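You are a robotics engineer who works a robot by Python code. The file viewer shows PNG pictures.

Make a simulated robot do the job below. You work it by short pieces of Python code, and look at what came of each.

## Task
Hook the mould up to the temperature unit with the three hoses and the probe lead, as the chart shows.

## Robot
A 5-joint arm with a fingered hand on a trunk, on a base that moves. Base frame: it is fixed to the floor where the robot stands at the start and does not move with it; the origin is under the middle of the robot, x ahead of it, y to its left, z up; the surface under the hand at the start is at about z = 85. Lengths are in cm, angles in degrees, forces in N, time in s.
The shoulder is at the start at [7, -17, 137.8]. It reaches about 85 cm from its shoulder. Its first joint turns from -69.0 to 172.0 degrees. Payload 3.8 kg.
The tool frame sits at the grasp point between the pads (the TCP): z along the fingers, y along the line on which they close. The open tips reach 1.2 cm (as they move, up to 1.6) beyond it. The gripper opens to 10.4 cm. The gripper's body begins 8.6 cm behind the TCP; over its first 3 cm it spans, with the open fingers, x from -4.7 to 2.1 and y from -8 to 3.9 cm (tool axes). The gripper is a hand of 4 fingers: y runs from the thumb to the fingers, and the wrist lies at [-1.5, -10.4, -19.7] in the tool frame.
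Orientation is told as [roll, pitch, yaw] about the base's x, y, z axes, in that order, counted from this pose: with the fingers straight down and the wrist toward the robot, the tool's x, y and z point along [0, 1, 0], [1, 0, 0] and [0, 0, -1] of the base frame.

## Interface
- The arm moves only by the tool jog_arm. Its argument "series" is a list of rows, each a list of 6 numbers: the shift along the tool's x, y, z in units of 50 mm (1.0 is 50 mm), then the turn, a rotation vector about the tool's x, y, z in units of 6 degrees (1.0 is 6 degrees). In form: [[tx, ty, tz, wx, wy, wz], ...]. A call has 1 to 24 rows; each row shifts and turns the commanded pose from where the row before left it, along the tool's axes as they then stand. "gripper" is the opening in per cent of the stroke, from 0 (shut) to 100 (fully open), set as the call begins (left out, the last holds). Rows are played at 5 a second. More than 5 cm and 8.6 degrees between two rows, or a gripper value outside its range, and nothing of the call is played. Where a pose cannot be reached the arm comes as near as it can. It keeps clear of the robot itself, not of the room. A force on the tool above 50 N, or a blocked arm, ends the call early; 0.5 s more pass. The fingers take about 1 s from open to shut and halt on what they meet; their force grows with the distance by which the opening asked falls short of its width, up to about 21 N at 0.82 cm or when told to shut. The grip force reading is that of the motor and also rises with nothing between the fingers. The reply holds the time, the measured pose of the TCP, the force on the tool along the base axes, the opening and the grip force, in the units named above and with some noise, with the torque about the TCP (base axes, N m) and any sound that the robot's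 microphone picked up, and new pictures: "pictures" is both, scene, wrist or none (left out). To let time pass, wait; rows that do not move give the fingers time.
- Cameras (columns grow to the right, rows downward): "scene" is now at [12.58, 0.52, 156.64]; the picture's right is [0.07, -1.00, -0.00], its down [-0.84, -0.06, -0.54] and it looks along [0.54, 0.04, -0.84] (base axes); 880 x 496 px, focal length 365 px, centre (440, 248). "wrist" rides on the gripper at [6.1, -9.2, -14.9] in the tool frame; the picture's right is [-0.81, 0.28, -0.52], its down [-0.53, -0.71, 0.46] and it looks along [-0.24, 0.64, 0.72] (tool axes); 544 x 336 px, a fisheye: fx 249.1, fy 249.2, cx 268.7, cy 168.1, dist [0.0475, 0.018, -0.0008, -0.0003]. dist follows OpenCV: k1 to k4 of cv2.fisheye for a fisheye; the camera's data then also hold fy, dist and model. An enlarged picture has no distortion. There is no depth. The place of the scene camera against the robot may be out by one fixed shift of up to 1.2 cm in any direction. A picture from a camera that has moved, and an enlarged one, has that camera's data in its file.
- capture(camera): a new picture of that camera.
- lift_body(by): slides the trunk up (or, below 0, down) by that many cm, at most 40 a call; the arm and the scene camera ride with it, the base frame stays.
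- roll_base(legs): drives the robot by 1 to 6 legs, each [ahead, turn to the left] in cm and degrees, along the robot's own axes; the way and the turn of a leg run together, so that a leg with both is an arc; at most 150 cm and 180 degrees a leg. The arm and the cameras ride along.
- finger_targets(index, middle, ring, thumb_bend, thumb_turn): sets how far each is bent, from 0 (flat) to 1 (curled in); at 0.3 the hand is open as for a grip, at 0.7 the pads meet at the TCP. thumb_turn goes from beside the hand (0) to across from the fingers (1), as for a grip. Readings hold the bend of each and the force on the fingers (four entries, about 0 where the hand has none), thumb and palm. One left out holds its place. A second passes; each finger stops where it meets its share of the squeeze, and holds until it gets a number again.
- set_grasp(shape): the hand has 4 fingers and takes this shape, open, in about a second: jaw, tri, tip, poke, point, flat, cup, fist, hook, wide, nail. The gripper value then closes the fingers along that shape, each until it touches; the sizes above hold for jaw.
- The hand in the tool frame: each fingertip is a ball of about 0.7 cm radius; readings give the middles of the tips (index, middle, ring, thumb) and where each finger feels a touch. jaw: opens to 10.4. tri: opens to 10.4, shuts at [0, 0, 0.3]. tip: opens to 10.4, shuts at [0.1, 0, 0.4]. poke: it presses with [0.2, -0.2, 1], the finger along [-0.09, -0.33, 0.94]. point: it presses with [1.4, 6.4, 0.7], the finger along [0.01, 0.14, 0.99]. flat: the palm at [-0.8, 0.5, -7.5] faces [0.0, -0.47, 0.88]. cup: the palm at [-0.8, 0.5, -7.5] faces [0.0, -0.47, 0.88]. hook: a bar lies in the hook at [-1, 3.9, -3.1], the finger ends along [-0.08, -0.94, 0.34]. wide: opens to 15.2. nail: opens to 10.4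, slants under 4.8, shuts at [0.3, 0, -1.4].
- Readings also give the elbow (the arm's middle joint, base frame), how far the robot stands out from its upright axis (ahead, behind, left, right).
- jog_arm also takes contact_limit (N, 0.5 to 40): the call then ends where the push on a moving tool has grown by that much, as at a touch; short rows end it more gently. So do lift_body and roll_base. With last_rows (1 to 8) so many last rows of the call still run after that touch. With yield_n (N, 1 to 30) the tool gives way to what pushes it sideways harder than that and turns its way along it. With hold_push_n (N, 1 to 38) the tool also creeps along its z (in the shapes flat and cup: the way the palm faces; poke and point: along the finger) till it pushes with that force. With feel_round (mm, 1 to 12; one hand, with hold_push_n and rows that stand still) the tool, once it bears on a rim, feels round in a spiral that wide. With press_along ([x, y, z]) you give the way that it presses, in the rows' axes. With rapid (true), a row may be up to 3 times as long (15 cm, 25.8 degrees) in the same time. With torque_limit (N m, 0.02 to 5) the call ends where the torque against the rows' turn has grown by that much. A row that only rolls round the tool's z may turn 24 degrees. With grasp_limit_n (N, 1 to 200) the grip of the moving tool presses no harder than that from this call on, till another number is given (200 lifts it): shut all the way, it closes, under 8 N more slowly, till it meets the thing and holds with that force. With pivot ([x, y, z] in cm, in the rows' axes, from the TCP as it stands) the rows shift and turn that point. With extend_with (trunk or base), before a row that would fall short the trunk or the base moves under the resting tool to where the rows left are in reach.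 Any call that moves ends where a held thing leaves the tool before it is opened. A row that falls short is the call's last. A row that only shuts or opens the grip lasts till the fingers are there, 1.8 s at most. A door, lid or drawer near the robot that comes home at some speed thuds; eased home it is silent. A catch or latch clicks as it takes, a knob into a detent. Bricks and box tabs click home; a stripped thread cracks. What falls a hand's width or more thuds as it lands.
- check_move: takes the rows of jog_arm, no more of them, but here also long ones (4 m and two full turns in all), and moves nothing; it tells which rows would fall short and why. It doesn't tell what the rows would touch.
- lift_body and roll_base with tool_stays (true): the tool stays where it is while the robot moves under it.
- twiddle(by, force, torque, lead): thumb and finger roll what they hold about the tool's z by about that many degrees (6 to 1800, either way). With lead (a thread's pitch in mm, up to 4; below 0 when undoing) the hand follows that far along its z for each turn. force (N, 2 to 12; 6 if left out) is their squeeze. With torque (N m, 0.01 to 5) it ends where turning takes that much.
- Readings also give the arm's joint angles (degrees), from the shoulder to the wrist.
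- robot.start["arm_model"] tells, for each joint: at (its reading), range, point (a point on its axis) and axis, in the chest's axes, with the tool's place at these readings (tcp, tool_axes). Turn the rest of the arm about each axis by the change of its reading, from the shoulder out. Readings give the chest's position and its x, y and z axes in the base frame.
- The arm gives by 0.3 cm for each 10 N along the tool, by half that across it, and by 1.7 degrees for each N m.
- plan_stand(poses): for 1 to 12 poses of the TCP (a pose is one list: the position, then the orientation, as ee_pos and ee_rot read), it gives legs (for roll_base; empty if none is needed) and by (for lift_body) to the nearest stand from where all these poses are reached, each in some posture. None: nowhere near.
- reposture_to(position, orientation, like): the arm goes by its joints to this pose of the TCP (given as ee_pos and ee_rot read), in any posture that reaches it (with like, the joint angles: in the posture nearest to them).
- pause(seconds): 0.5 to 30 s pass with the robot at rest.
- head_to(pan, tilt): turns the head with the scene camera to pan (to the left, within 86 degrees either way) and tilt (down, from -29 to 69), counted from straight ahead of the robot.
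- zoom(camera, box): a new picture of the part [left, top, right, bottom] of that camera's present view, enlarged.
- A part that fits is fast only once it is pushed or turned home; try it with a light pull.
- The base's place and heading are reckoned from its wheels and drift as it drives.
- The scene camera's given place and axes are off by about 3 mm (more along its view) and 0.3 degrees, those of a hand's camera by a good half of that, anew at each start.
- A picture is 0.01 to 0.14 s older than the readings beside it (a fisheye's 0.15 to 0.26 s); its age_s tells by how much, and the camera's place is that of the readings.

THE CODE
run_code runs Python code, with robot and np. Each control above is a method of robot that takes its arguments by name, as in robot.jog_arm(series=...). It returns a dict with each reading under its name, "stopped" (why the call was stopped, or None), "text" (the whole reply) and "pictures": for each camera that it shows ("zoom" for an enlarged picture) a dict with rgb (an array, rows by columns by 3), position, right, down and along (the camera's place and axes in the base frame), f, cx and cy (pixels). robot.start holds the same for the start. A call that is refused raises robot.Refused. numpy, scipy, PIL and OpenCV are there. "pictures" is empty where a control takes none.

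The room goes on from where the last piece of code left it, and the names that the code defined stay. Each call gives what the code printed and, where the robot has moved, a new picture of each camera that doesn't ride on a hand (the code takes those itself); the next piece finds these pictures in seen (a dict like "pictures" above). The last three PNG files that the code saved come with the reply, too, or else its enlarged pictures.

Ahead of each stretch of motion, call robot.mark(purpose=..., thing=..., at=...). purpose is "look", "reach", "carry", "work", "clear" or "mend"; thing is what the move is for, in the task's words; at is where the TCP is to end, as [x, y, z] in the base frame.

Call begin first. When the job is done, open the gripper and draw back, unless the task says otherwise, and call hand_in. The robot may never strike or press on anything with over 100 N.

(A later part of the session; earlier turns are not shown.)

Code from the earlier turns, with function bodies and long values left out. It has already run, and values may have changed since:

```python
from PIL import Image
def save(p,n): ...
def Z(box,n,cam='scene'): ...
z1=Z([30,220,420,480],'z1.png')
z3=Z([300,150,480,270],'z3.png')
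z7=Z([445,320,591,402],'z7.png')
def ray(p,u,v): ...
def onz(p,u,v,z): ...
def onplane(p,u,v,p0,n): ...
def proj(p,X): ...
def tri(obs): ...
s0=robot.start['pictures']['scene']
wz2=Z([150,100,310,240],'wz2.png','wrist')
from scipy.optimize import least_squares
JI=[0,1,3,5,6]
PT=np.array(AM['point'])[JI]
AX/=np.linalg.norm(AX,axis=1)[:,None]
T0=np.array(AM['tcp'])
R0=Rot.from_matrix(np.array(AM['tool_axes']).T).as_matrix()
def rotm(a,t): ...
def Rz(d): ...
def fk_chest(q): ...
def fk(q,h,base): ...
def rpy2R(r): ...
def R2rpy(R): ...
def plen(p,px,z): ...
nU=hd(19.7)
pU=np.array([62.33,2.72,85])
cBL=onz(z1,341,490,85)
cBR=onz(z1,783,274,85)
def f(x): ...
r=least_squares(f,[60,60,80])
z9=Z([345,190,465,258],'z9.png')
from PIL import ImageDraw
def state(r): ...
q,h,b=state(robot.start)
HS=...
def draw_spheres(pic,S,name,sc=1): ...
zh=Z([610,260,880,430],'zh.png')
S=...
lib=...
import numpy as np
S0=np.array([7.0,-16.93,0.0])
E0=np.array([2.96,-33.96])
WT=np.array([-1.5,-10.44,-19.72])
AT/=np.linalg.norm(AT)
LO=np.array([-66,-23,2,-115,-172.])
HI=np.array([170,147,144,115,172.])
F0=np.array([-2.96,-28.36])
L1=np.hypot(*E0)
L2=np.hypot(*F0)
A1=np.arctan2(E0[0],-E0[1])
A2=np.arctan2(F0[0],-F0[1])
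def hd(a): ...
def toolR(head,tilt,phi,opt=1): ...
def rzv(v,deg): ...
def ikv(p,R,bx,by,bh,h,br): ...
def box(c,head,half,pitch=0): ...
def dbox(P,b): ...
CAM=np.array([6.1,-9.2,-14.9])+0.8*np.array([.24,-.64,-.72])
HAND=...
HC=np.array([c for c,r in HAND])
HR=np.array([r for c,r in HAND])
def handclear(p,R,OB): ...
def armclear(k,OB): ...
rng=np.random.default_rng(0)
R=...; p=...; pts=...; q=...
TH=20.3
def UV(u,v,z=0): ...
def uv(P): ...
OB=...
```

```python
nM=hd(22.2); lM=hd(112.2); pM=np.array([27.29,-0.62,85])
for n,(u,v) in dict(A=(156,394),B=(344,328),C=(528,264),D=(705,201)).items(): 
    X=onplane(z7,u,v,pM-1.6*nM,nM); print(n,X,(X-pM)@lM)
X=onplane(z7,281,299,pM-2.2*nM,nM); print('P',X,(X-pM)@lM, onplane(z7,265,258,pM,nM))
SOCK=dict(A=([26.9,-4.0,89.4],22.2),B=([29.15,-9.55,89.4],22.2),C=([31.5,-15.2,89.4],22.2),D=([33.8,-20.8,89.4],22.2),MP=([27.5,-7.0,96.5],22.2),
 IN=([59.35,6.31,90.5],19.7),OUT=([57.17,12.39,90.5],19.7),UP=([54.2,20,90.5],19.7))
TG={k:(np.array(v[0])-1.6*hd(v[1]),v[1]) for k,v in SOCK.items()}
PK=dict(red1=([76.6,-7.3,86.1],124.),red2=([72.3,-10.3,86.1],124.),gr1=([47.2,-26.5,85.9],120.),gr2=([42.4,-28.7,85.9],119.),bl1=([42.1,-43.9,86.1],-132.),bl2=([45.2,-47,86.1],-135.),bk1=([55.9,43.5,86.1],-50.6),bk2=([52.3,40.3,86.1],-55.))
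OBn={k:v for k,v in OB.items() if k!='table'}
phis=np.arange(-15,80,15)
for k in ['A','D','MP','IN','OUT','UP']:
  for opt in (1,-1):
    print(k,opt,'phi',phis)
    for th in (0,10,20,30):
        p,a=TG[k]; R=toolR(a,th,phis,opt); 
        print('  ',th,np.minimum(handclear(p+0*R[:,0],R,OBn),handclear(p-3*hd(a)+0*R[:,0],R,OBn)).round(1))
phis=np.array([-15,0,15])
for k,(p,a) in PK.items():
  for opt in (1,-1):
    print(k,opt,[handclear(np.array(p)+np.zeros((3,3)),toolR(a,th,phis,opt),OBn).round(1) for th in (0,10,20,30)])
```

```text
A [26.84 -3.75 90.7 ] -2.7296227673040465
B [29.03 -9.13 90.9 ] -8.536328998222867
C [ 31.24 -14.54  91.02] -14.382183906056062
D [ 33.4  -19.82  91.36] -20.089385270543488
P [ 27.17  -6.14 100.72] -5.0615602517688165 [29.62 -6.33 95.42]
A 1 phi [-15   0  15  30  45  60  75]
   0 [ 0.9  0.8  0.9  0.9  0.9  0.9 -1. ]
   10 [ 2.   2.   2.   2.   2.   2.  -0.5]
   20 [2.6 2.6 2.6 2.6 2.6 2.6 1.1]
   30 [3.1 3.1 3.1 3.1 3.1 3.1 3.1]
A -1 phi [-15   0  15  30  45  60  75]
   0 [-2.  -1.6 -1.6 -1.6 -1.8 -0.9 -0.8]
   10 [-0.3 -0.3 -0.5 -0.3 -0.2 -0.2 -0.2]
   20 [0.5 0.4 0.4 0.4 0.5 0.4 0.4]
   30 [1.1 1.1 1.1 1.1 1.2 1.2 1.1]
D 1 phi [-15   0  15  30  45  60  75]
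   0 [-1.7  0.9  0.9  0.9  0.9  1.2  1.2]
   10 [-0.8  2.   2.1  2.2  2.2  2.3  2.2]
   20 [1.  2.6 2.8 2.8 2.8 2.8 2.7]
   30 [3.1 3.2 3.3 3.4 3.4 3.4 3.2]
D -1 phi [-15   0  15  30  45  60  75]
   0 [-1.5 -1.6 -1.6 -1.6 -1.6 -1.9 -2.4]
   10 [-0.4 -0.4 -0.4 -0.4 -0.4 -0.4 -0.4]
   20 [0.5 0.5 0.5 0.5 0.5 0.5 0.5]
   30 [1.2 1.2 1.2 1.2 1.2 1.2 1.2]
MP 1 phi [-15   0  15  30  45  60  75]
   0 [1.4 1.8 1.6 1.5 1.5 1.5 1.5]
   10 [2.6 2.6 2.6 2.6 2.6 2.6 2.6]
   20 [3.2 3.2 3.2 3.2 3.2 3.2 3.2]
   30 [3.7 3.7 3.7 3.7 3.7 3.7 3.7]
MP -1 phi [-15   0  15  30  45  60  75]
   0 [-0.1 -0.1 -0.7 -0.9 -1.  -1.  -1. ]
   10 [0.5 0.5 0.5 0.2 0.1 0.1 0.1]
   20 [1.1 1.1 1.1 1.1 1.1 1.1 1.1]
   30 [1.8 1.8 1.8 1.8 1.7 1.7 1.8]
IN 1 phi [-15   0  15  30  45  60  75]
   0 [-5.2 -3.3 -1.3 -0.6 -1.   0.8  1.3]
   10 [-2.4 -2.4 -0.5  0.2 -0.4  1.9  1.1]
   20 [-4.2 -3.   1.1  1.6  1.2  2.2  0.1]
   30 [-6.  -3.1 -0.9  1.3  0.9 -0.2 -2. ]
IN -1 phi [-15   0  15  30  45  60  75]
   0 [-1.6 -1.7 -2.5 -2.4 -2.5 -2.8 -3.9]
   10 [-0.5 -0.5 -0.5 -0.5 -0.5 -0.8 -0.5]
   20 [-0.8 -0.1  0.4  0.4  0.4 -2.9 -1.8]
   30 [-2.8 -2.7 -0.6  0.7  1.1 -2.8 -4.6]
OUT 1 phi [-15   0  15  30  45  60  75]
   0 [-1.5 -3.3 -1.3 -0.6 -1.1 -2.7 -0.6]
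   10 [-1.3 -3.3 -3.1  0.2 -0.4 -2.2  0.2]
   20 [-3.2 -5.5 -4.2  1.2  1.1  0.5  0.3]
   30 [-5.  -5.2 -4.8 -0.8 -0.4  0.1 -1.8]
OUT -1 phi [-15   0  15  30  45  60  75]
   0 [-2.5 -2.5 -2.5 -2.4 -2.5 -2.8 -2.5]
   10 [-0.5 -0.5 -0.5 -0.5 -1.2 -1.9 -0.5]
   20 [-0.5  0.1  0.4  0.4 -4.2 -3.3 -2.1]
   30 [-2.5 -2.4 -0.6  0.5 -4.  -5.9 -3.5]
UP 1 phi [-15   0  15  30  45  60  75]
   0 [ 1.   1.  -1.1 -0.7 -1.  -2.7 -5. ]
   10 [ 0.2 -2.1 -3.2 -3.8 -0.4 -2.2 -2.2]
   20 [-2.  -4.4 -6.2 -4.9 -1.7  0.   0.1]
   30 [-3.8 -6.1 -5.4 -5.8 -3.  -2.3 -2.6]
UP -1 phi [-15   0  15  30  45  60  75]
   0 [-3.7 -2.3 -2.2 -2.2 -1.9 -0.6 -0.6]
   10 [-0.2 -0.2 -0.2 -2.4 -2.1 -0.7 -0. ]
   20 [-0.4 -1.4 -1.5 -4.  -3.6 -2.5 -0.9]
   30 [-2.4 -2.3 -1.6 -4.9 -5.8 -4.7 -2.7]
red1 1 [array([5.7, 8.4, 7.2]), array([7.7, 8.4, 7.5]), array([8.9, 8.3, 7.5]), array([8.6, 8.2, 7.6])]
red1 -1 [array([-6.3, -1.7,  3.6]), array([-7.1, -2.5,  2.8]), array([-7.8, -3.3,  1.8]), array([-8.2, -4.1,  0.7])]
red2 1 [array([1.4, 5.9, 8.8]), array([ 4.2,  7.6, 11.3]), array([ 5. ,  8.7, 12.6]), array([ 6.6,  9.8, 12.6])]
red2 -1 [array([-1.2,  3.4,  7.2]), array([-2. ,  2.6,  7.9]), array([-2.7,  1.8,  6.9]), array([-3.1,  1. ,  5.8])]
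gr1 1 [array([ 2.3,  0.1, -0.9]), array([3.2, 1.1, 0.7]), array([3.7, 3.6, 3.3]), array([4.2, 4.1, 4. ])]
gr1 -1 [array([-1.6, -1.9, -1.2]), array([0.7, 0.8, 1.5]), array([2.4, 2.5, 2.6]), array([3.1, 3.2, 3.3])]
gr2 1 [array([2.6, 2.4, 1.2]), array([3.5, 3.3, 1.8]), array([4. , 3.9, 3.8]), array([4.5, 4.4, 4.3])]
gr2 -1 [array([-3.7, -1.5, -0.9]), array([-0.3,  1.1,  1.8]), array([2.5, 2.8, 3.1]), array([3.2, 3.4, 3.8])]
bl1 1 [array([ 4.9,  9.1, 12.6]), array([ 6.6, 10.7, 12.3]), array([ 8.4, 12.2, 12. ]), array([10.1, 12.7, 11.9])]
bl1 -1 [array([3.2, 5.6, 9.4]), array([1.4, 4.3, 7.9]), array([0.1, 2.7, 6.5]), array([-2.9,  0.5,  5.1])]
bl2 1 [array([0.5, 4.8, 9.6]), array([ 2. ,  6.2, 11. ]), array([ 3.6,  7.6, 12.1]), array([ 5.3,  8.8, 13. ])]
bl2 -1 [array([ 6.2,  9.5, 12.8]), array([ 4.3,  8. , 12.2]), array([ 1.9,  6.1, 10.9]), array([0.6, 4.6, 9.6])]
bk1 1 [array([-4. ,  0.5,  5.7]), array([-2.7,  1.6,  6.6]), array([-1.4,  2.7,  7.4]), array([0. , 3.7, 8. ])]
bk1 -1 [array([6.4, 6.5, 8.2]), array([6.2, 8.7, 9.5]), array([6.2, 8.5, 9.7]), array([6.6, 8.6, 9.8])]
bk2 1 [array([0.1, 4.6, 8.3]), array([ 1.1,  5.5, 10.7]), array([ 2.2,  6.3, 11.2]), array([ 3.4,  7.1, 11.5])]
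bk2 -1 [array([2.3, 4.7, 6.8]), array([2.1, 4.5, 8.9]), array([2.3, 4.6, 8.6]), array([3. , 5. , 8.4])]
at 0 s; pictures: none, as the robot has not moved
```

```python
import matplotlib; matplotlib.use('Agg'); import matplotlib.pyplot as plt
def feas(p,head,th,phis,opt,bx,by,bh,hs=np.arange(108,149,2.),OBx=None,gt=1.6,mm=6):
    """best clearance over h, phi for every base pose"""
    best=np.full(np.shape(bx),-9.); 
    for ph in phis:
        R=toolR(head,th,ph,opt); pp=np.array(p,float)
        for br in (0,1):
            k=ikv(pp,R,bx[...,None],by[...,None],bh[...,None],hs,br)
            ok=(np.abs(k['g'])<gt)&(k['marg']>mm)
            if not ok.any(): continue
            kk={n:k[n][ok] for n in ('W','El','Sh')}
            c=np.full(ok.shape,-9.); c[ok]=armclear(kk,OBx or OB)
            best=np.maximum(best,c.max(-1))
    return best
import time; t=time.time()
Vb,Hb=np.meshgrid(np.arange(-70,75,5.),np.arange(-80,125,5.))
cases=[(k,PK[k][0],PK[k][1],20,np.arange(-12,16,3.),1) for k in ['red1','red2','gr1','bl1','bk1']]+[(k+'N',PK[k][0],PK[k][1],20,np.arange(-12,16,3.),-1) for k in ['bl1','bk1']]+\
 [(k,TG[k][0],TG[k][1],20,np.arange(27,49,3.),1) for k in ['IN','OUT']]+[(k,TG[k][0],TG[k][1],20,np.arange(0,52,3.),1) for k in ['A','D']]+[('UP',TG['UP'][0],19.7,20,np.arange(57,76,3.),1),('UP0',TG['UP'][0],19.7,3,np.arange(-15,4,3.),1)]
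fig,axs=plt.subplots(3,len(cases),figsize=(26,9))
for i,ub in enumerate((-2,-10,-20)):
    P=ub*hd(TH)+Vb[...,None]*hd(TH+90)
    for j,c in enumerate(cases):
        m=feas(c[1],c[2],c[3],c[4],c[5],P[...,0],P[...,1],Hb+TH)
        axs[i,j].pcolormesh(Vb,Hb,np.clip(m,-3,3),vmin=-3,vmax=3); axs[i,j].set_title(f'{c[0]} u={ub}'); axs[i,j].grid(alpha=.4)
plt.tight_layout(); plt.savefig('m.png',dpi=75); print(time.time()-t)
```

```text
Traceback (most recent call last):
  File "code10", line 2, in <module>
    import matplotlib; matplotlib.use('Agg'); import matplotlib.pyplot as plt
    ^^^^^^^^^^^^^^^^^
ModuleNotFoundError: No module named 'matplotlib'
at 0 s; pictures: none, as the robot has not moved
```

```python
def feas(p,head,th,phis,opt,bx,by,bh,hs=np.arange(108,149,2.),OBx=None,gt=1.6,mm=6):
    best=np.full(np.shape(bx),-9.); 
    for ph in phis:
        R=toolR(head,th,ph,opt); pp=np.array(p,float)
        for br in (0,1):
            k=ikv(pp,R,bx[...,None],by[...,None],bh[...,None],hs,br)
            ok=(np.abs(k['g'])<gt)&(k['marg']>mm)
            if not ok.any(): continue
            kk={n:k[n][ok] for n in ('W','El','Sh')}
            c=np.full(ok.shape,-9.); c[ok]=armclear(kk,OBx or OB)
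            best=np.maximum(best,c.max(-1))
    return best
import time
VS=np.arange(-70,75,5.); HSs=np.arange(-80,125,5.)
def maps(cases,us,name,VS=VS,HSs=HSs,px=6):
    Vb,Hb=np.meshgrid(VS,HSs); w=len(VS)*px+30; hh=len(HSs)*px+30
    im=Image.new('RGB',(w*len(cases),hh*len(us)),'white'); d=ImageDraw.Draw(im); out={}
    for i,ub in enumerate(us):
        P=ub*hd(TH)+Vb[...,None]*hd(TH+90)
        for j,c in enumerate(cases):
            m=feas(c[1],c[2],c[3],c[4],c[5],P[...,0],P[...,1],Hb+TH); out[c[0],ub]=m
            col=np.zeros(m.shape+(3,),np.uint8)+225; col[m>-8.9]=(240,150,150); col[m>0]=(240,220,80); col[m>2]=(40,170,60)
            im.paste(Image.fromarray(col[::-1]).resize((len(VS)*px,len(HSs)*px),0),(j*w+26,i*hh+14))
            d.text((j*w+40,i*hh),f'{c[0]} u={ub}',fill='black')
            for a,v in enumerate(VS):
                if v%30==0: x=j*w+26+a*px+px//2; d.line([x,i*hh+14,x,i*hh+14+len(HSs)*px],fill=(120,120,120)); d.text((x-8,i*hh+15+len(HSs)*px),str(int(v)),fill='black')
            for a,v in enumerate(HSs[::-1]):
                if v%30==0: y=i*hh+14+a*px+px//2; d.line([j*w+26,y,j*w+26+len(VS)*px,y],fill=(120,120,120)); d.text((j*w+4,y-5),str(int(v)),fill='black')
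    im.save(name); return out
t=time.time()
cases=[(k,PK[k][0],PK[k][1],20,np.arange(-12,16,3.),1) for k in ['red1','red2','gr1','bl1','bk1']]+[(k+'N',PK[k][0],PK[k][1],20,np.arange(-12,16,3.),-1) for k in ['bl1','bk1']]
cases2=[(k,TG[k][0],TG[k][1],20,np.arange(27,49,3.),1) for k in ['IN','OUT']]+[(k,TG[k][0],TG[k][1],20,np.arange(0,52,3.),1) for k in ['A','D']]+[('AN',TG['A'][0],22.2,20,np.arange(0,52,3.),-1),('UP',TG['UP'][0],19.7,20,np.arange(57,76,3.),1),('UP0',TG['UP'][0],19.7,3,np.arange(-15,4,3.),1)]
o1=maps(cases,(-2,-10,-20),'m1.png'); o2=maps(cases2,(-2,-10,-20),'m2.png'); print(time.time()-t)
```

```text
21.120991468429565
at 0 s; pictures: m1.png, m2.png
```

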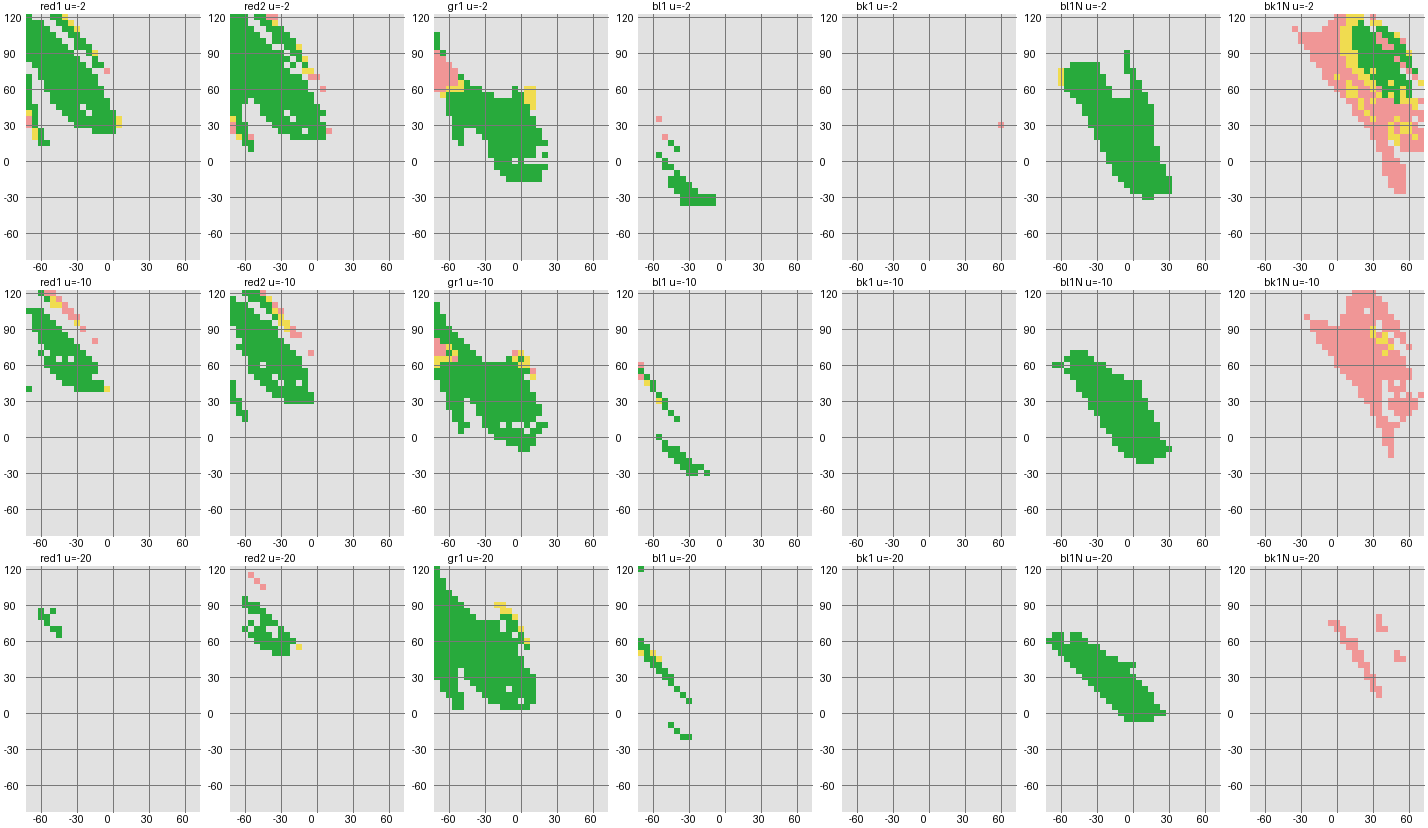

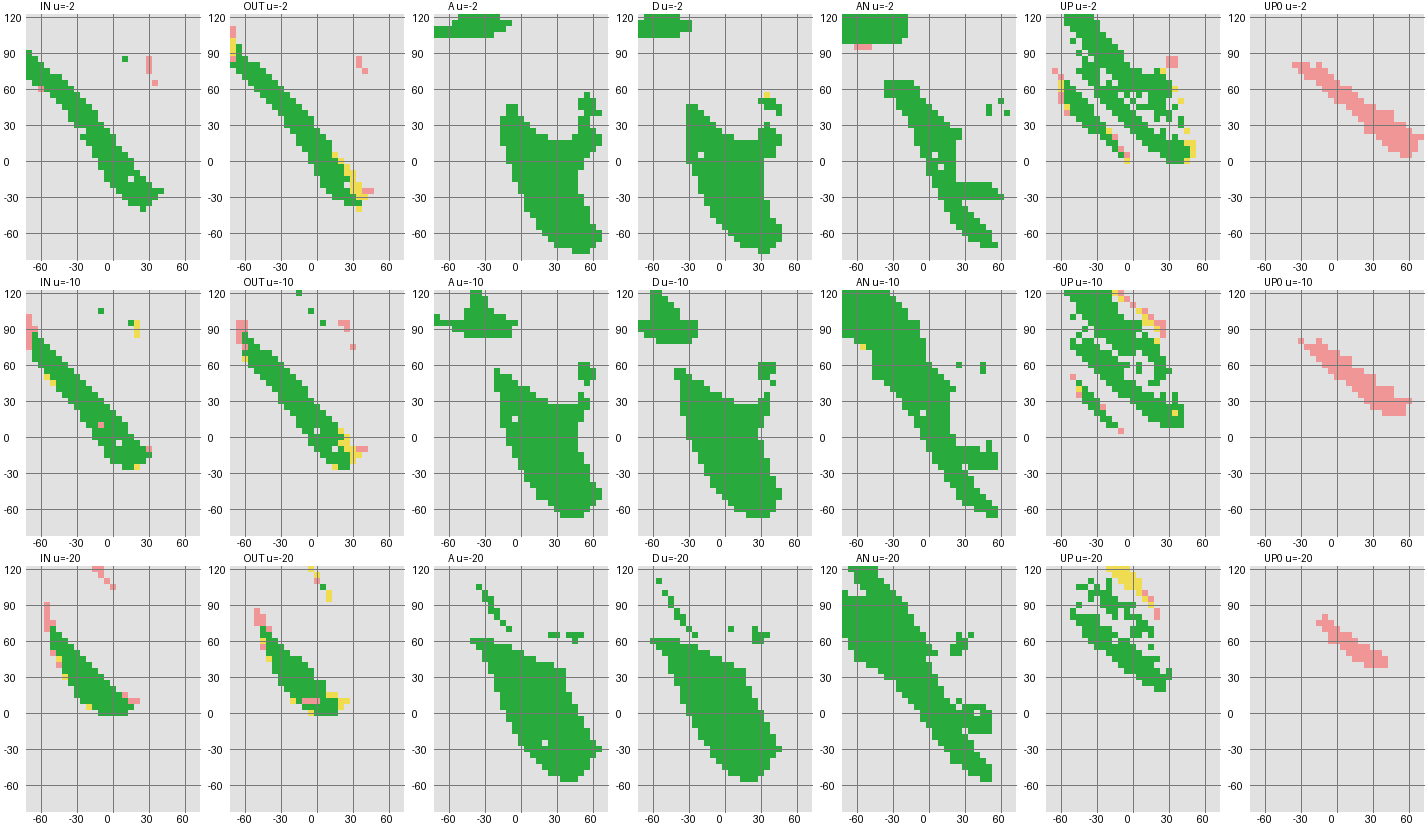

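```python
za=Z([472,176,522,212],'za.png')
zb=Z([240,232,290,262],'zb.png')
zc=Z([490,352,546,384],'zc.png')
print(za['f'],zb['f'],zc['f'])
```

```text
5028.5 5839.6 5657.1
at 0 s; pictures: za.png, zb.png, zc.png
```

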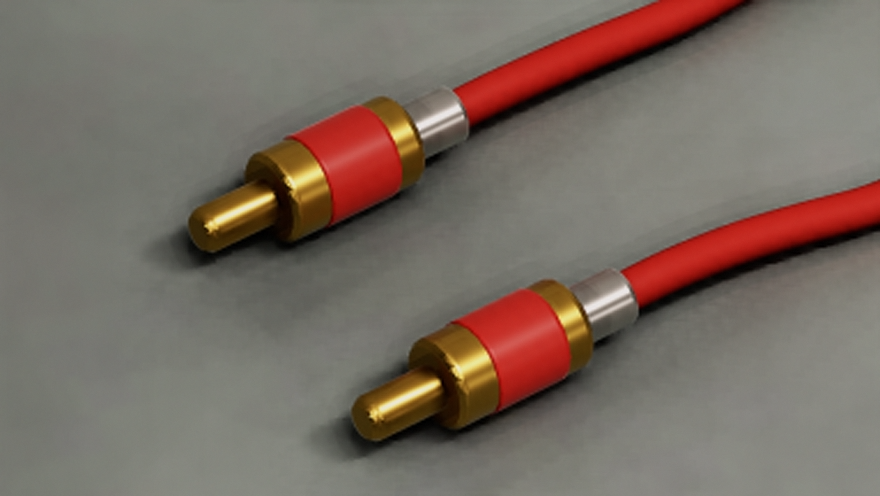

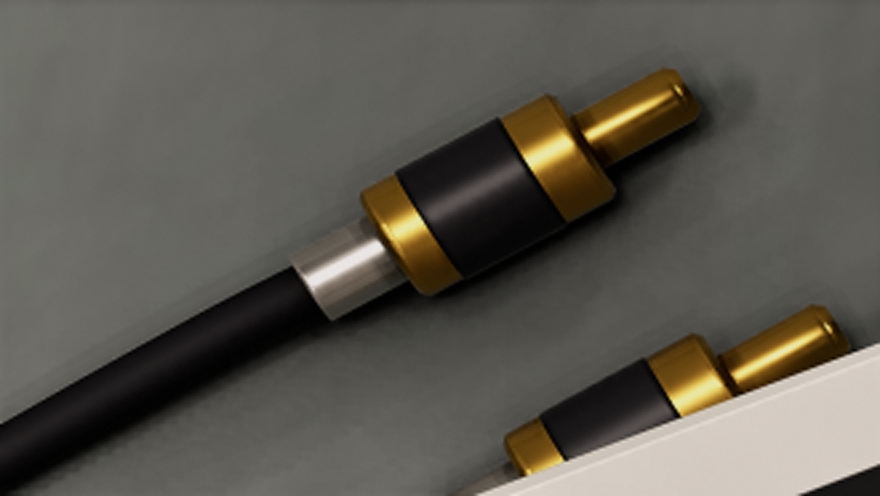

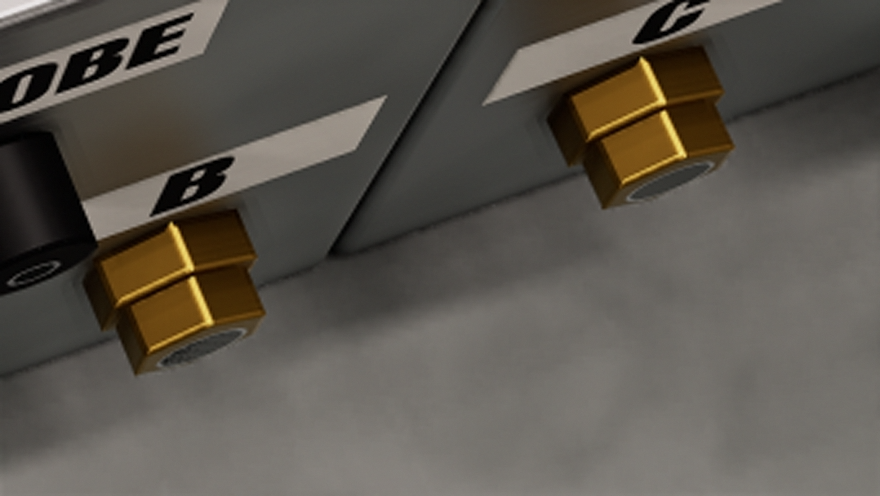

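```python
def draw_cyl(pic,im,tip,f,segs,col=(0,255,255),sc=1):
    d=ImageDraw.Draw(im); f=np.array(f)/np.linalg.norm(f); e1=np.cross(f,[0,0,1.]); e1/=np.linalg.norm(e1); e2=np.cross(f,e1); t=np.linspace(0,2*np.pi,41)
    for s,r_ in segs:
        P=np.array(tip)-s*f+r_*(np.cos(t)[:,None]*e1+np.sin(t)[:,None]*e2); d.line([tuple(x*sc) for x in proj(pic,P)],fill=col)
def img(p): return Image.fromarray(np.asarray(p['rgb']).astype(np.uint8))
zc_=85.9
P=[onz(zb,u,v,zc_) for u,v in [(688,92),(586,144),(530,171),(430,224),(392,244),(312,291)]]
print(np.array(P),[np.linalg.norm(p-P[0]).round(2) for p in P])
def width(p,a,b,X): 
    o,d1=ray(p,*a);o,d2=ray(p,*b); return np.linalg.norm(d1-d2)*np.linalg.norm(X-o)
print('body',width(zb,(500,118),(566,223),P[2]),'pin',width(zb,(630,88),(662,139),P[0]),'hose',width(zb,(200,312),(232,364),P[-1]))
P=[onz(za,u,v,zc_) for u,v in [(203,232),(272,198),(415,135),(456,114)]]
print(np.array(P),[np.linalg.norm(p-P[0]).round(2) for p in P])
# socket B: top ridge of the two hexes
for uvv in [(172,221),(190,270),(192,274),(210,325)]:
    print(onplane(zc,*uvv,pM+(-8.75)*lM,lM), (onplane(zc,*uvv,pM+(-8.75)*lM,lM)-pM)@nM)
Xb=onplane(zc,172,221,pM,nM); print('base top ridge',Xb,(Xb-pM)@lM)
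for uvv in [(190,270),(210,325)]: X=onz(zc,*uvv,Xb[2]); print(X,(X-pM)@nM,(X-pM)@lM)
# green plug from the wrist zoom
P=[onz(wz2,u,v,85.7) for u,v in [(81,309),(120,314),(203,324),(230,328)]]
print(np.array(P),[np.linalg.norm(p-P[0]).round(2) for p in P],width(wz2,(162,301),(158,336),P[1]),width(wz2,(102,306),(101,317),P[1]))
P=[onz(wz2,u,v,85.7) for u,v in [(94,187),(130,194),(207,210),(232,215)]]
print(np.array(P),[np.linalg.norm(p-P[0]).round(2) for p in P])
```

```text
[[57.76 41.37 85.9 ]
 [56.75 42.57 85.9 ]
 [56.23 43.23 85.9 ]
 [55.22 44.37 85.9 ]
 [54.85 44.8  85.9 ]
 [53.98 45.68 85.9 ]] [np.float64(0.0), np.float64(1.57), np.float64(2.41), np.float64(3.93), np.float64(4.5), np.float64(5.73)]
body 1.7495177578069683 pin 0.8545496278225772 hose 0.8452398387559076
[[74.88 -4.98 85.9 ]
 [75.81 -6.24 85.9 ]
 [77.56 -8.89 85.9 ]
 [78.14 -9.66 85.9 ]] [np.float64(0.0), np.float64(1.56), np.float64(4.75), np.float64(5.71)]
[30.28 -8.85 91.34] -0.33854508487167717
[29.77 -9.06 91.25] -0.8872215428328664
[29.73 -9.08 91.27] -0.9382533961249829
[29.21 -9.29 91.15] -1.4965070915889542
base top ridge [30.75 -9.1  89.62] -9.154757768963211
[30.2  -9.3  89.62] -0.5799631692101099 -9.133736652993013
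[29.6  -9.52 89.62] -1.2239547396953132 -9.108129924653275
[[ 41.09 -26.17  85.7 ]
 [ 41.69 -27.4   85.7 ]
 [ 43.1  -30.2   85.7 ]
 [ 43.56 -31.19  85.7 ]] [np.float64(0.0), np.float64(1.36), np.float64(4.5), np.float64(5.6)] 1.3195946163858943 0.4048646461189575
[[ 45.91 -23.85  85.7 ]
 [ 46.53 -25.08  85.7 ]
 [ 47.92 -27.94  85.7 ]
 [ 48.41 -28.92  85.7 ]] [np.float64(0.0), np.float64(1.38), np.float64(4.56), np.float64(5.66)]
at 0 s; pictures: none, as the robot has not moved
```

```python
lU=hd(109.7)
for n,(u,v) in dict(PlabL=(25,301),PlabR=(178,268),OUTl=(317,239),OUTr=(466,207),INl=(534,191),INr=(680,160),OUTtop=(403,278),INtop=(611,232),gauge=(570,60)).items():
    X=onplane(z9,u,v,pU,nU); print(n,X,(X-pU)@lU)
for n,(u,v) in dict(OUT=(411,329),IN=(620,284)).items():
    X=onplane(z9,u,v,pU-1.2*nU,nU); print(n,X,(X-pU)@lU)
X=onplane(z3,574,181,pU-1.2*nU,nU); print('gauge',X,(X-pU)@lU)
Xb=onplane(zc,25,135,pM,nM); print(Xb,(Xb-pM)@lM); X=onplane(zc,34,273,pM-6.15*lM,lM); print(X,(X-pM)@nM)
for n,(u,v) in dict(B=(203,348),C=(671,181)).items():
    X=onplane(zc,u,v,pM-1.22*nM,nM); print(n,X,(X-pM)@lM)
def SU(l,z,o): return pU+l*lU-o*nU+np.array([0,0,z-85])
def SM(l,z,o): return pM+l*lM-o*nM+np.array([0,0,z-85])
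SOCK=dict(A=(SM(-3.1,88.9,1.2),22.2),B=(SM(-9.1,88.9,1.2),22.2),C=(SM(-15,88.9,1.2),22.2),D=(SM(-21,88.9,1.2),22.2),MP=(SM(-6.1,95,1.6),22.2),
 IN=(SU(4.2,90,1.2),19.7),OUT=(SU(10.7,90,1.2),19.7),UP=(SU(19.2,90,1.6),19.7))
OB['gauge']=box(SU(5,100.5,0.6),19.7,[0.6,2.3,2.3])
def plugbox(k): return box(SOCK[k][0]-1.6*hd(SOCK[k][1]),SOCK[k][1],[2.8,.85,.85])
HAND=[(WT,5.6),(WT+AT*5,4.0),(WT+AT*8,3.7),(WT+AT*11,3.4),(WT+AT*14,3.2),(CAM,1.9),(np.array([3,-8,-15.5]),1.2),
      (np.array([0.8,2.6,-6.3]),1.5),(np.array([-3.2,2.6,-6.3]),1.5),(np.array([0.5,-4,-7.5]),1.9),(np.array([0,-4.2,-4]),1.3),(np.array([0.8,4.2,-2.4]),1.0),(np.array([-1.1,4.2,-2.4]),1.0),(np.array([-3,4.2,-2.4]),1.0)]
HC=np.array([c for c,r in HAND]); HR=np.array([r for c,r in HAND])
phis=np.arange(30,100,5.)
for extra in (0,1):
    O=dict(OB); 
    if extra: O['p']=plugbox('OUT')
    print('with OUT plug' if extra else 'free',phis)
    for th in (0,5,10,15,20,25,30):
        p=SOCK['UP'][0]-2.0*nU; R=toolR(19.7,th,phis,1)
        print('  ',th,np.minimum(handclear(p+0*R[:,0],R,O),handclear(p-2*nU+0*R[:,0],R,O)).round(1))
for k in ('OUT','IN'):
    print(k,phis-15)
    for th in (10,15,20,25,30):
        p=SOCK[k][0]-1.8*nU; R=toolR(19.7,th,phis-15,1)
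        print('  ',th,np.minimum(handclear(p+0*R[:,0],R,OB),handclear(p-2.2*nU+0*R[:,0],R,OB)).round(1))
```

```text
PlabL [55.07 23.   94.07] 21.53600437395855
PlabR [56.56 18.83 94.05] 17.109208555606394
OUTl [57.94 14.99 93.99] 13.027566347616462
OUTr [59.44 10.79 93.97] 8.573605623948657
INl [60.13  8.85 94.02] 6.512289832023338
INr [61.64  4.64 93.98] 2.042954342706613
OUTtop [58.71 12.82 91.19] 10.730593856626571
INtop [60.9   6.71 91.18] 4.243156280071137
gauge [60.58  7.61 99.53] 5.189881914403506
OUT [57.55 12.52 90.19] 10.834202171826478
IN [59.75  6.36 90.09] 4.298269350256991
gauge [ 59.36   7.45 102.31] 5.457173369839889
[29.73 -6.61 96.25] -6.467168266217342
[28.48 -6.78 95.6 ] -1.2266900006732828
B [29.64 -9.61 88.38] -9.216128714804128
C [ 31.89 -15.12  88.75] -15.160148405604073
free [30. 35. 40. 45. 50. 55. 60. 65. 70. 75. 80. 85. 90. 95.]
   0 [-0.8 -0.9 -1.  -1.3 -1.7 -2.3 -3.  -3.8 -4.6 -4.6 -4.6 -4.6 -4.6 -4.6]
   5 [-1.8 -1.6 -0.7 -0.9 -1.4 -2.  -2.7 -3.2 -3.2 -3.2 -3.2 -3.2 -3.2 -3.2]
   10 [-3.4 -3.2 -2.  -0.7 -1.2 -1.8 -1.8 -1.8 -1.8 -1.8 -2.  -2.  -2.  -1.8]
   15 [-4.9 -4.7 -2.9 -1.1 -0.1 -0.4 -0.4 -0.4 -0.4 -1.  -1.6 -1.6 -1.6 -1. ]
   20 [-5.9 -5.4 -3.6 -1.9 -0.2  1.1  0.8  0.6  0.4  0.1 -0.1 -0.2 -0.3 -0.4]
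   25 [-5.7 -5.7 -4.  -2.5 -0.9 -0.  -0.4 -0.6 -0.9 -0.7 -1.3 -1.7 -1.8 -1.8]
   30 [-5.9 -5.6 -4.9 -3.2 -1.6 -0.9 -1.6 -1.7 -1.9 -1.8 -2.6 -3.1 -3.2 -3.2]
with OUT plug [30. 35. 40. 45. 50. 55. 60. 65. 70. 75. 80. 85. 90. 95.]
   0 [-0.8 -0.9 -1.  -1.3 -1.7 -2.3 -3.  -3.8 -4.6 -4.6 -4.6 -4.6 -4.6 -4.6]
   5 [-1.8 -1.6 -0.7 -0.9 -1.4 -2.  -2.7 -3.2 -3.2 -3.2 -3.2 -3.2 -3.2 -3.2]
   10 [-3.4 -3.2 -2.  -0.7 -1.2 -1.8 -1.8 -1.8 -1.8 -1.8 -2.  -2.  -2.  -2.1]
   15 [-4.9 -4.7 -2.9 -1.1 -0.1 -0.4 -0.6 -0.7 -0.7 -1.  -1.6 -1.6 -1.6 -1.5]
   20 [-5.9 -5.4 -3.6 -1.9 -0.2 -0.3 -0.5 -0.6 -0.6 -0.5 -0.2 -0.2 -0.6 -0.8]
   25 [-5.7 -5.7 -4.  -2.5 -0.9 -0.2 -0.4 -0.6 -0.9 -0.7 -1.3 -1.7 -1.8 -1.8]
   30 [-5.9 -5.6 -4.9 -3.2 -1.6 -0.9 -1.6 -1.7 -1.9 -1.8 -2.6 -3.1 -3.2 -3.2]
OUT [15. 20. 25. 30. 35. 40. 45. 50. 55. 60. 65. 70. 75. 80.]
   10 [-2.5 -1.  -0.2 -0.1 -0.1 -0.3 -0.7 -1.2 -1.8 -2.4 -2.  -0.7  0.4  0.2]
   15 [-3.6 -1.8  0.   0.3  0.3  0.1 -0.2 -0.6 -0.9 -1.  -1.  -0.2  0.3  0.1]
   20 [-4.  -2.3 -0.5  1.3  1.2  1.1  0.9  0.7  0.5  0.5  0.5  0.5  0.3  0.1]
   25 [-4.5 -2.7 -1.   0.8  1.   1.1  1.5  1.4  1.1  0.8  0.6  0.3 -0.5 -1.2]
   30 [-4.6 -3.  -1.4 -0.2 -0.3 -0.3  0.1  0.8  0.9  0.7  0.  -0.8 -1.7 -2.6]
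IN [15. 20. 25. 30. 35. 40. 45. 50. 55. 60. 65. 70. 75. 80.]
   10 [-0.8 -0.4 -0.2 -0.1 -0.1 -0.3 -0.6  0.2  1.6  1.3  1.   0.7  0.4  0.2]
   15 [-0.3  0.   0.2  0.3  0.3  0.1 -0.2  0.6  1.4  1.1  0.8  0.6  0.3 -0.7]
   20 [ 0.9  1.1  1.2  1.3  1.2  1.1  1.   1.5  1.3  1.   0.7  0.5  0.2 -1.3]
   25 [ 0.9  1.6  2.3  2.3  2.3  2.   1.7  1.4  1.1  0.8  0.6  0.1 -0.7 -1.5]
   30 [-0.4  0.3  1.3  2.   1.9  1.7  1.4  1.2  0.9  0.7 -0.1 -1.  -1.9 -2.8]
at 0 s; pictures: none, as the robot has not moved
```

```python
print('legs',[uv(onz(s0,u,v,0)) for u,v in [(602,398),(621,393)]],'base corner',[onz(s0,u,v,z) for u,v in [(470,438),(479,442),(493,462)] for z in (20,35)])
TG={k:(v[0]-(2.0 if k in('UP','MP') else 1.8)*hd(v[1]),v[1]) for k,v in SOCK.items()}
VS2=np.arange(-45,21,2.5); HS2=np.arange(-40,101,2.5)
pk=np.arange(-9,10,3.)
cases=[('gr1',*PK['gr1'],20,np.arange(-6,7,2.),1),('UP',*TG['UP'],21,np.arange(54,63,2.),1),('bl1',*PK['bl1'],20,np.arange(-12,16,3.),1),('OUT',*TG['OUT'],20,np.arange(30,49,3.),1),
 ('red1',*PK['red1'],20,pk,1),('IN',*TG['IN'],20,np.arange(20,58,3.),1),('B',*TG['B'],20,np.arange(0,52,3.),1),('D',*TG['D'],20,np.arange(0,52,3.),1)]
o=maps(cases,(-3,-7,-11),'m1.png',VS2,HS2,5)
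```

```text
legs [array([ 20.94, -74.38]), array([ 20.52, -82.75])] base corner [array([25.27, -8.52, 20.  ]), array([23.88, -7.53, 35.  ]), array([ 24.31, -11.54,  20.  ]), array([ 23.02, -10.21,  35.  ]), array([ 18.91, -16.14,  20.  ]), array([ 18.22, -14.31,  35.  ])]
at 0 s; pictures: m1.png
```

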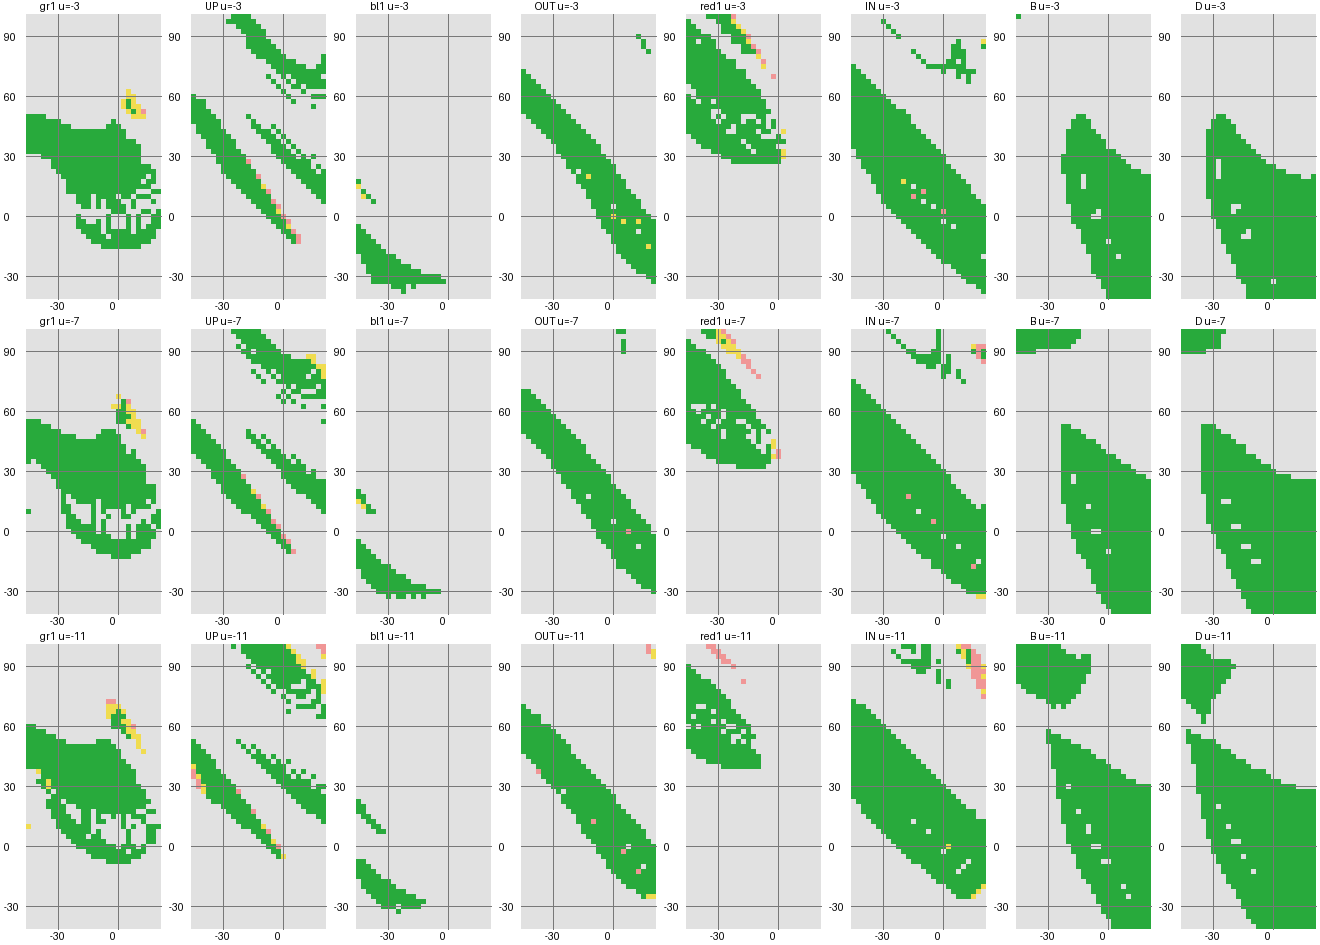

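```python
from scipy.optimize import brentq
def B_(u,v,h): P=UV(u,v); return np.array([P[0],P[1],h+TH])
def solve_phi(p,head,th,opt,base,h,lo,hi):
    out=[]; ph=np.arange(lo,hi+.01,0.5)
    for br in (0,1):
        k=ikv(np.array(p,float),toolR(head,th,ph,opt),*base,h,br); g=k['g']
        for i in np.nonzero((g[:-1]*g[1:]<=0)&(k['marg'][:-1]>0))[0]:
            x=ph[i]+0.5*g[i]/(g[i]-g[i+1]); R=toolR(head,th,x,opt); kk=ikv(np.array(p,float),R,*base,h,br)
            out.append(dict(phi=x,br=br,q=kk['q'],marg=float(kk['marg']),arm=float(armclear(kk,OB)),R=R,k=kk,h=h,slope=(g[i+1]-g[i])*2))
    return out
def table_(name,p,head,th,opt,base,lo,hi,hs=range(112,149,4),back=None):
    for h in hs:
        for s in solve_phi(p,head,th,opt,base,h,lo,hi):
            d=-2.5*hd(head) if back is None else back
            g2=ikv(np.array(p)+d,s['R'],*base,h,s['br'])['g']; g3=ikv(np.array(p,float),s['R'],*base,h+1,s['br'])['g']
            print(f"{name} h{h} phi {s['phi']:.1f} q {s['q'].round(0)} marg {s['marg']:.0f} arm {s['arm']:.1f} dg/back {g2:.1f} dg/dh {g3:.2f} dg/dphi {s['slope']:.2f}")
for hh in (20,):
    base=B_(-7,-15,hh); print('---',hh,base)
    table_('gr1',*PK['gr1'],20,1,base,-12,12,back=np.array([0,0,5.]))
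    table_('UP',*TG['UP'],21,1,base,45,70)
    table_('OUT',*TG['OUT'],20,1,base,25,60)
    table_('IN',*TG['IN'],20,1,base,15,60)
    table_('B',*TG['B'],20,1,base,-10,60)
    table_('D',*TG['D'],20,1,base,-10,60)
    table_('AN',*TG['A'],25,-1,base,-10,60)
    table_('bl1N',*PK['bl1'],25,-1,base,-12,12,back=np.array([0,0,5.]))
for hh in (-35,-30,-25):
    base=B_(-7,-15,hh); print('---',hh,base); table_('bl1',*PK['bl1'],20,1,base,-12,22,back=np.array([0,0,5.]))
for hh in (35,40,45):
    base=B_(-7,-15,hh); print('---',hh,base); table_('red1',*PK['red1'],20,1,base,-12,12,back=np.array([0,0,5.]));table_('red2',*PK['red2'],20,1,base,-12,12,back=np.array([0,0,5.]))
```

```text
--- 20 [ -1.36 -16.5   40.3 ]
gr1 h136 phi -6.5 q [-48.  62. 100.  -1.  81.] marg 18 arm 13.4 dg/back -27.2 dg/dh 2.52 dg/dphi 0.95
UP h116 phi 53.9 q [  40.   -8.   93. -111.  130.] marg 4 arm -9.6 dg/back -2.4 dg/dh 0.00 dg/dphi 1.29
UP h120 phi 53.8 q [  36.   -8.   91. -106.  129.] marg 9 arm -8.5 dg/back -2.3 dg/dh 0.04 dg/dphi 1.29
UP h124 phi 53.6 q [ 33.  -7.  88. -99. 129.] marg 16 arm -6.8 dg/back -2.2 dg/dh 0.07 dg/dphi 1.29
UP h128 phi 53.4 q [ 30.  -7.  84. -93. 128.] marg 16 arm -4.3 dg/back -2.0 dg/dh 0.09 dg/dphi 1.28
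UP h132 phi 53.1 q [ 28.  -7.  78. -86. 128.] marg 16 arm -1.6 dg/back -1.9 dg/dh 0.11 dg/dphi 1.26
UP h136 phi 52.7 q [ 28.  -7.  72. -79. 128.] marg 16 arm 1.4 dg/back -1.7 dg/dh 0.12 dg/dphi 1.24
UP h140 phi 52.3 q [ 28.  -6.  63. -71. 127.] marg 17 arm 2.9 dg/back -1.6 dg/dh 0.12 dg/dphi 1.22
UP h144 phi 51.9 q [ 29.  -6.  53. -62. 127.] marg 17 arm 3.8 dg/back -1.4 dg/dh 0.13 dg/dphi 1.19
UP h148 phi 51.4 q [ 34.  -6.  37. -50. 128.] marg 15 arm 4.0 dg/back -1.4 dg/dh 0.17 dg/dphi 1.16
OUT h120 phi 44.2 q [  35.    1.   95. -114.  123.] marg 1 arm -9.1 dg/back -1.5 dg/dh -0.00 dg/dphi 1.42
OUT h124 phi 44.2 q [  32.    1.   92. -107.  123.] marg 8 arm -7.0 dg/back -1.4 dg/dh -0.01 dg/dphi 1.41
OUT h128 phi 44.2 q [  29.    1.   89. -101.  123.] marg 14 arm -4.6 dg/back -1.4 dg/dh -0.01 dg/dphi 1.39
OUT h132 phi 44.2 q [ 27.   1.  84. -94. 124.] marg 21 arm -2.1 dg/back -1.3 dg/dh -0.01 dg/dphi 1.36
OUT h136 phi 44.2 q [ 25.   1.  78. -86. 124.] marg 24 arm 0.7 dg/back -1.2 dg/dh -0.01 dg/dphi 1.33
OUT h140 phi 44.3 q [ 25.   1.  70. -79. 124.] marg 24 arm 4.0 dg/back -1.1 dg/dh -0.01 dg/dphi 1.30
OUT h144 phi 44.3 q [ 26.   1.  61. -70. 124.] marg 24 arm 5.5 dg/back -1.0 dg/dh -0.01 dg/dphi 1.27
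OUT h148 phi 44.3 q [ 28.   0.  49. -60. 124.] marg 23 arm 6.4 dg/back -0.9 dg/dh -0.01 dg/dphi 1.24
IN h124 phi 37.3 q [  30.    7.   96. -112.  120.] marg 3 arm -7.2 dg/back -0.8 dg/dh -0.06 dg/dphi 1.50
IN h128 phi 37.5 q [  27.    7.   92. -105.  120.] marg 10 arm -4.8 dg/back -0.8 dg/dh -0.08 dg/dphi 1.47
IN h132 phi 37.7 q [ 25.   7.  88. -98. 121.] marg 17 arm -2.2 dg/back -0.8 dg/dh -0.10 dg/dphi 1.44
IN h136 phi 38.0 q [ 23.   6.  82. -90. 121.] marg 25 arm 0.4 dg/back -0.8 dg/dh -0.11 dg/dphi 1.40
IN h140 phi 38.3 q [ 22.   6.  75. -83. 121.] marg 29 arm 3.6 dg/back -0.7 dg/dh -0.12 dg/dphi 1.36
IN h144 phi 38.7 q [ 22.   6.  67. -74. 121.] marg 29 arm 5.6 dg/back -0.7 dg/dh -0.12 dg/dphi 1.32
IN h148 phi 39.1 q [ 24.   5.  56. -65. 121.] marg 28 arm 6.4 dg/back -0.6 dg/dh -0.13 dg/dphi 1.28
B h136 phi 44.8 q [-38.  -1. 137. -83. 120.] marg 7 arm 13.6 dg/back -1.5 dg/dh 0.03 dg/dphi 1.65
B h140 phi 44.7 q [-38.  -1. 129. -75. 121.] marg 15 arm 13.9 dg/back -1.2 dg/dh 0.02 dg/dphi 1.52
B h144 phi 44.7 q [-37.  -1. 121. -67. 121.] marg 22 arm 14.2 dg/back -1.1 dg/dh 0.02 dg/dphi 1.43
B h148 phi 44.6 q [-35.  -1. 112. -60. 121.] marg 22 arm 14.3 dg/back -1.0 dg/dh 0.01 dg/dphi 1.37
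D h136 phi 29.5 q [-44.  23. 139. -85. 137.] marg 5 arm 13.5 dg/back -2.9 dg/dh -0.64 dg/dphi 1.50
D h140 phi 31.1 q [-43.  21. 130. -76. 135.] marg 14 arm 13.9 dg/back -2.4 dg/dh -0.47 dg/dphi 1.36
D h144 phi 32.4 q [-42.  18. 122. -68. 133.] marg 22 arm 14.2 dg/back -2.0 dg/dh -0.35 dg/dphi 1.30
D h148 phi 33.4 q [-40.  16. 113. -61. 131.] marg 26 arm 14.4 dg/back -1.7 dg/dh -0.27 dg/dphi 1.26
AN h140 phi 19.5 q [-32. -22. 126. -70. -99.] marg 1 arm 13.4 dg/back -0.1 dg/dh 0.48 dg/dphi -1.53
AN h144 phi 20.7 q [-31. -19. 118. -63. -98.] marg 4 arm 13.7 dg/back -0.1 dg/dh 0.37 dg/dphi -1.45
AN h148 phi 21.6 q [-30. -17. 109. -56. -96.] marg 6 arm 13.8 dg/back -0.2 dg/dh 0.29 dg/dphi -1.39
bl1N h132 phi -10.4 q [ -39.   51.  119. -108.  100.] marg 7 arm 5.4 dg/back 15.7 dg/dh -2.29 dg/dphi 2.03
bl1N h136 phi -5.8 q [ -37.   47.  112. -101.   95.] marg 14 arm 6.0 dg/back 12.1 dg/dh -1.90 dg/dphi 1.82
bl1N h140 phi -1.7 q [-33.  42. 104. -94.  91.] marg 21 arm 6.6 dg/back 9.7 dg/dh -1.60 dg/dphi 1.67
bl1N h144 phi 2.1 q [-30.  38.  95. -87.  87.] marg 28 arm 7.2 dg/back 8.1 dg/dh -1.37 dg/dphi 1.56
bl1N h148 phi 5.5 q [-25.  35.  85. -79.  82.] marg 36 arm 7.7 dg/back 6.9 dg/dh -1.19 dg/dphi 1.47
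--- -35 [ -1.36 -16.5  -14.7 ]
bl1 h136 phi 4.6 q [  49.   -4.   24. -110. -141.] marg 2 arm 13.7 dg/back -0.5 dg/dh 0.38 dg/dphi -0.62
--- -30 [ -1.36 -16.5   -9.7 ]
bl1 h140 phi 11.6 q [  39.   -1.   38. -108. -139.] marg 7 arm 12.5 dg/back -0.1 dg/dh 0.02 dg/dphi -0.54
--- -25 [ -1.36 -16.5   -4.7 ]
bl1 h140 phi 20.1 q [  27.    3.   59. -111. -135.] marg 4 arm 10.6 dg/back 0.2 dg/dh -0.05 dg/dphi -0.63
bl1 h144 phi 19.7 q [  30.    3.   46. -101. -135.] marg 14 arm 11.7 dg/back 0.3 dg/dh -0.08 dg/dphi -0.60
--- 35 [ -1.36 -16.5   55.3 ]
--- 40 [ -1.36 -16.5   60.3 ]
red1 h116 phi -2.8 q [-47. 102.  63.  25. 134.] marg 19 arm 8.2 dg/back 30.1 dg/dh -5.04 dg/dphi -0.63
red2 h124 phi -8.6 q [-40.  85.  72.  14. 115.] marg 26 arm 7.5 dg/back 0.4 dg/dh 7.71 dg/dphi 2.78
--- 45 [ -1.36 -16.5   65.3 ]
red1 h120 phi -3.2 q [-47.  93.  59.  25. 129.] marg 19 arm 8.2 dg/back 16.0 dg/dh -11.79 dg/dphi -4.33
red2 h124 phi 10.6 q [-58.  97.  59.  31. 137.] marg 8 arm 10.1 dg/back 23.4 dg/dh -8.98 dg/dphi -2.09
red2 h128 phi -7.9 q [-40.  78.  65.  18. 111.] marg 26 arm 7.4 dg/back -13.4 dg/dh 4.59 dg/dphi 1.69
at 0 s; pictures: none, as the robot has not moved
```

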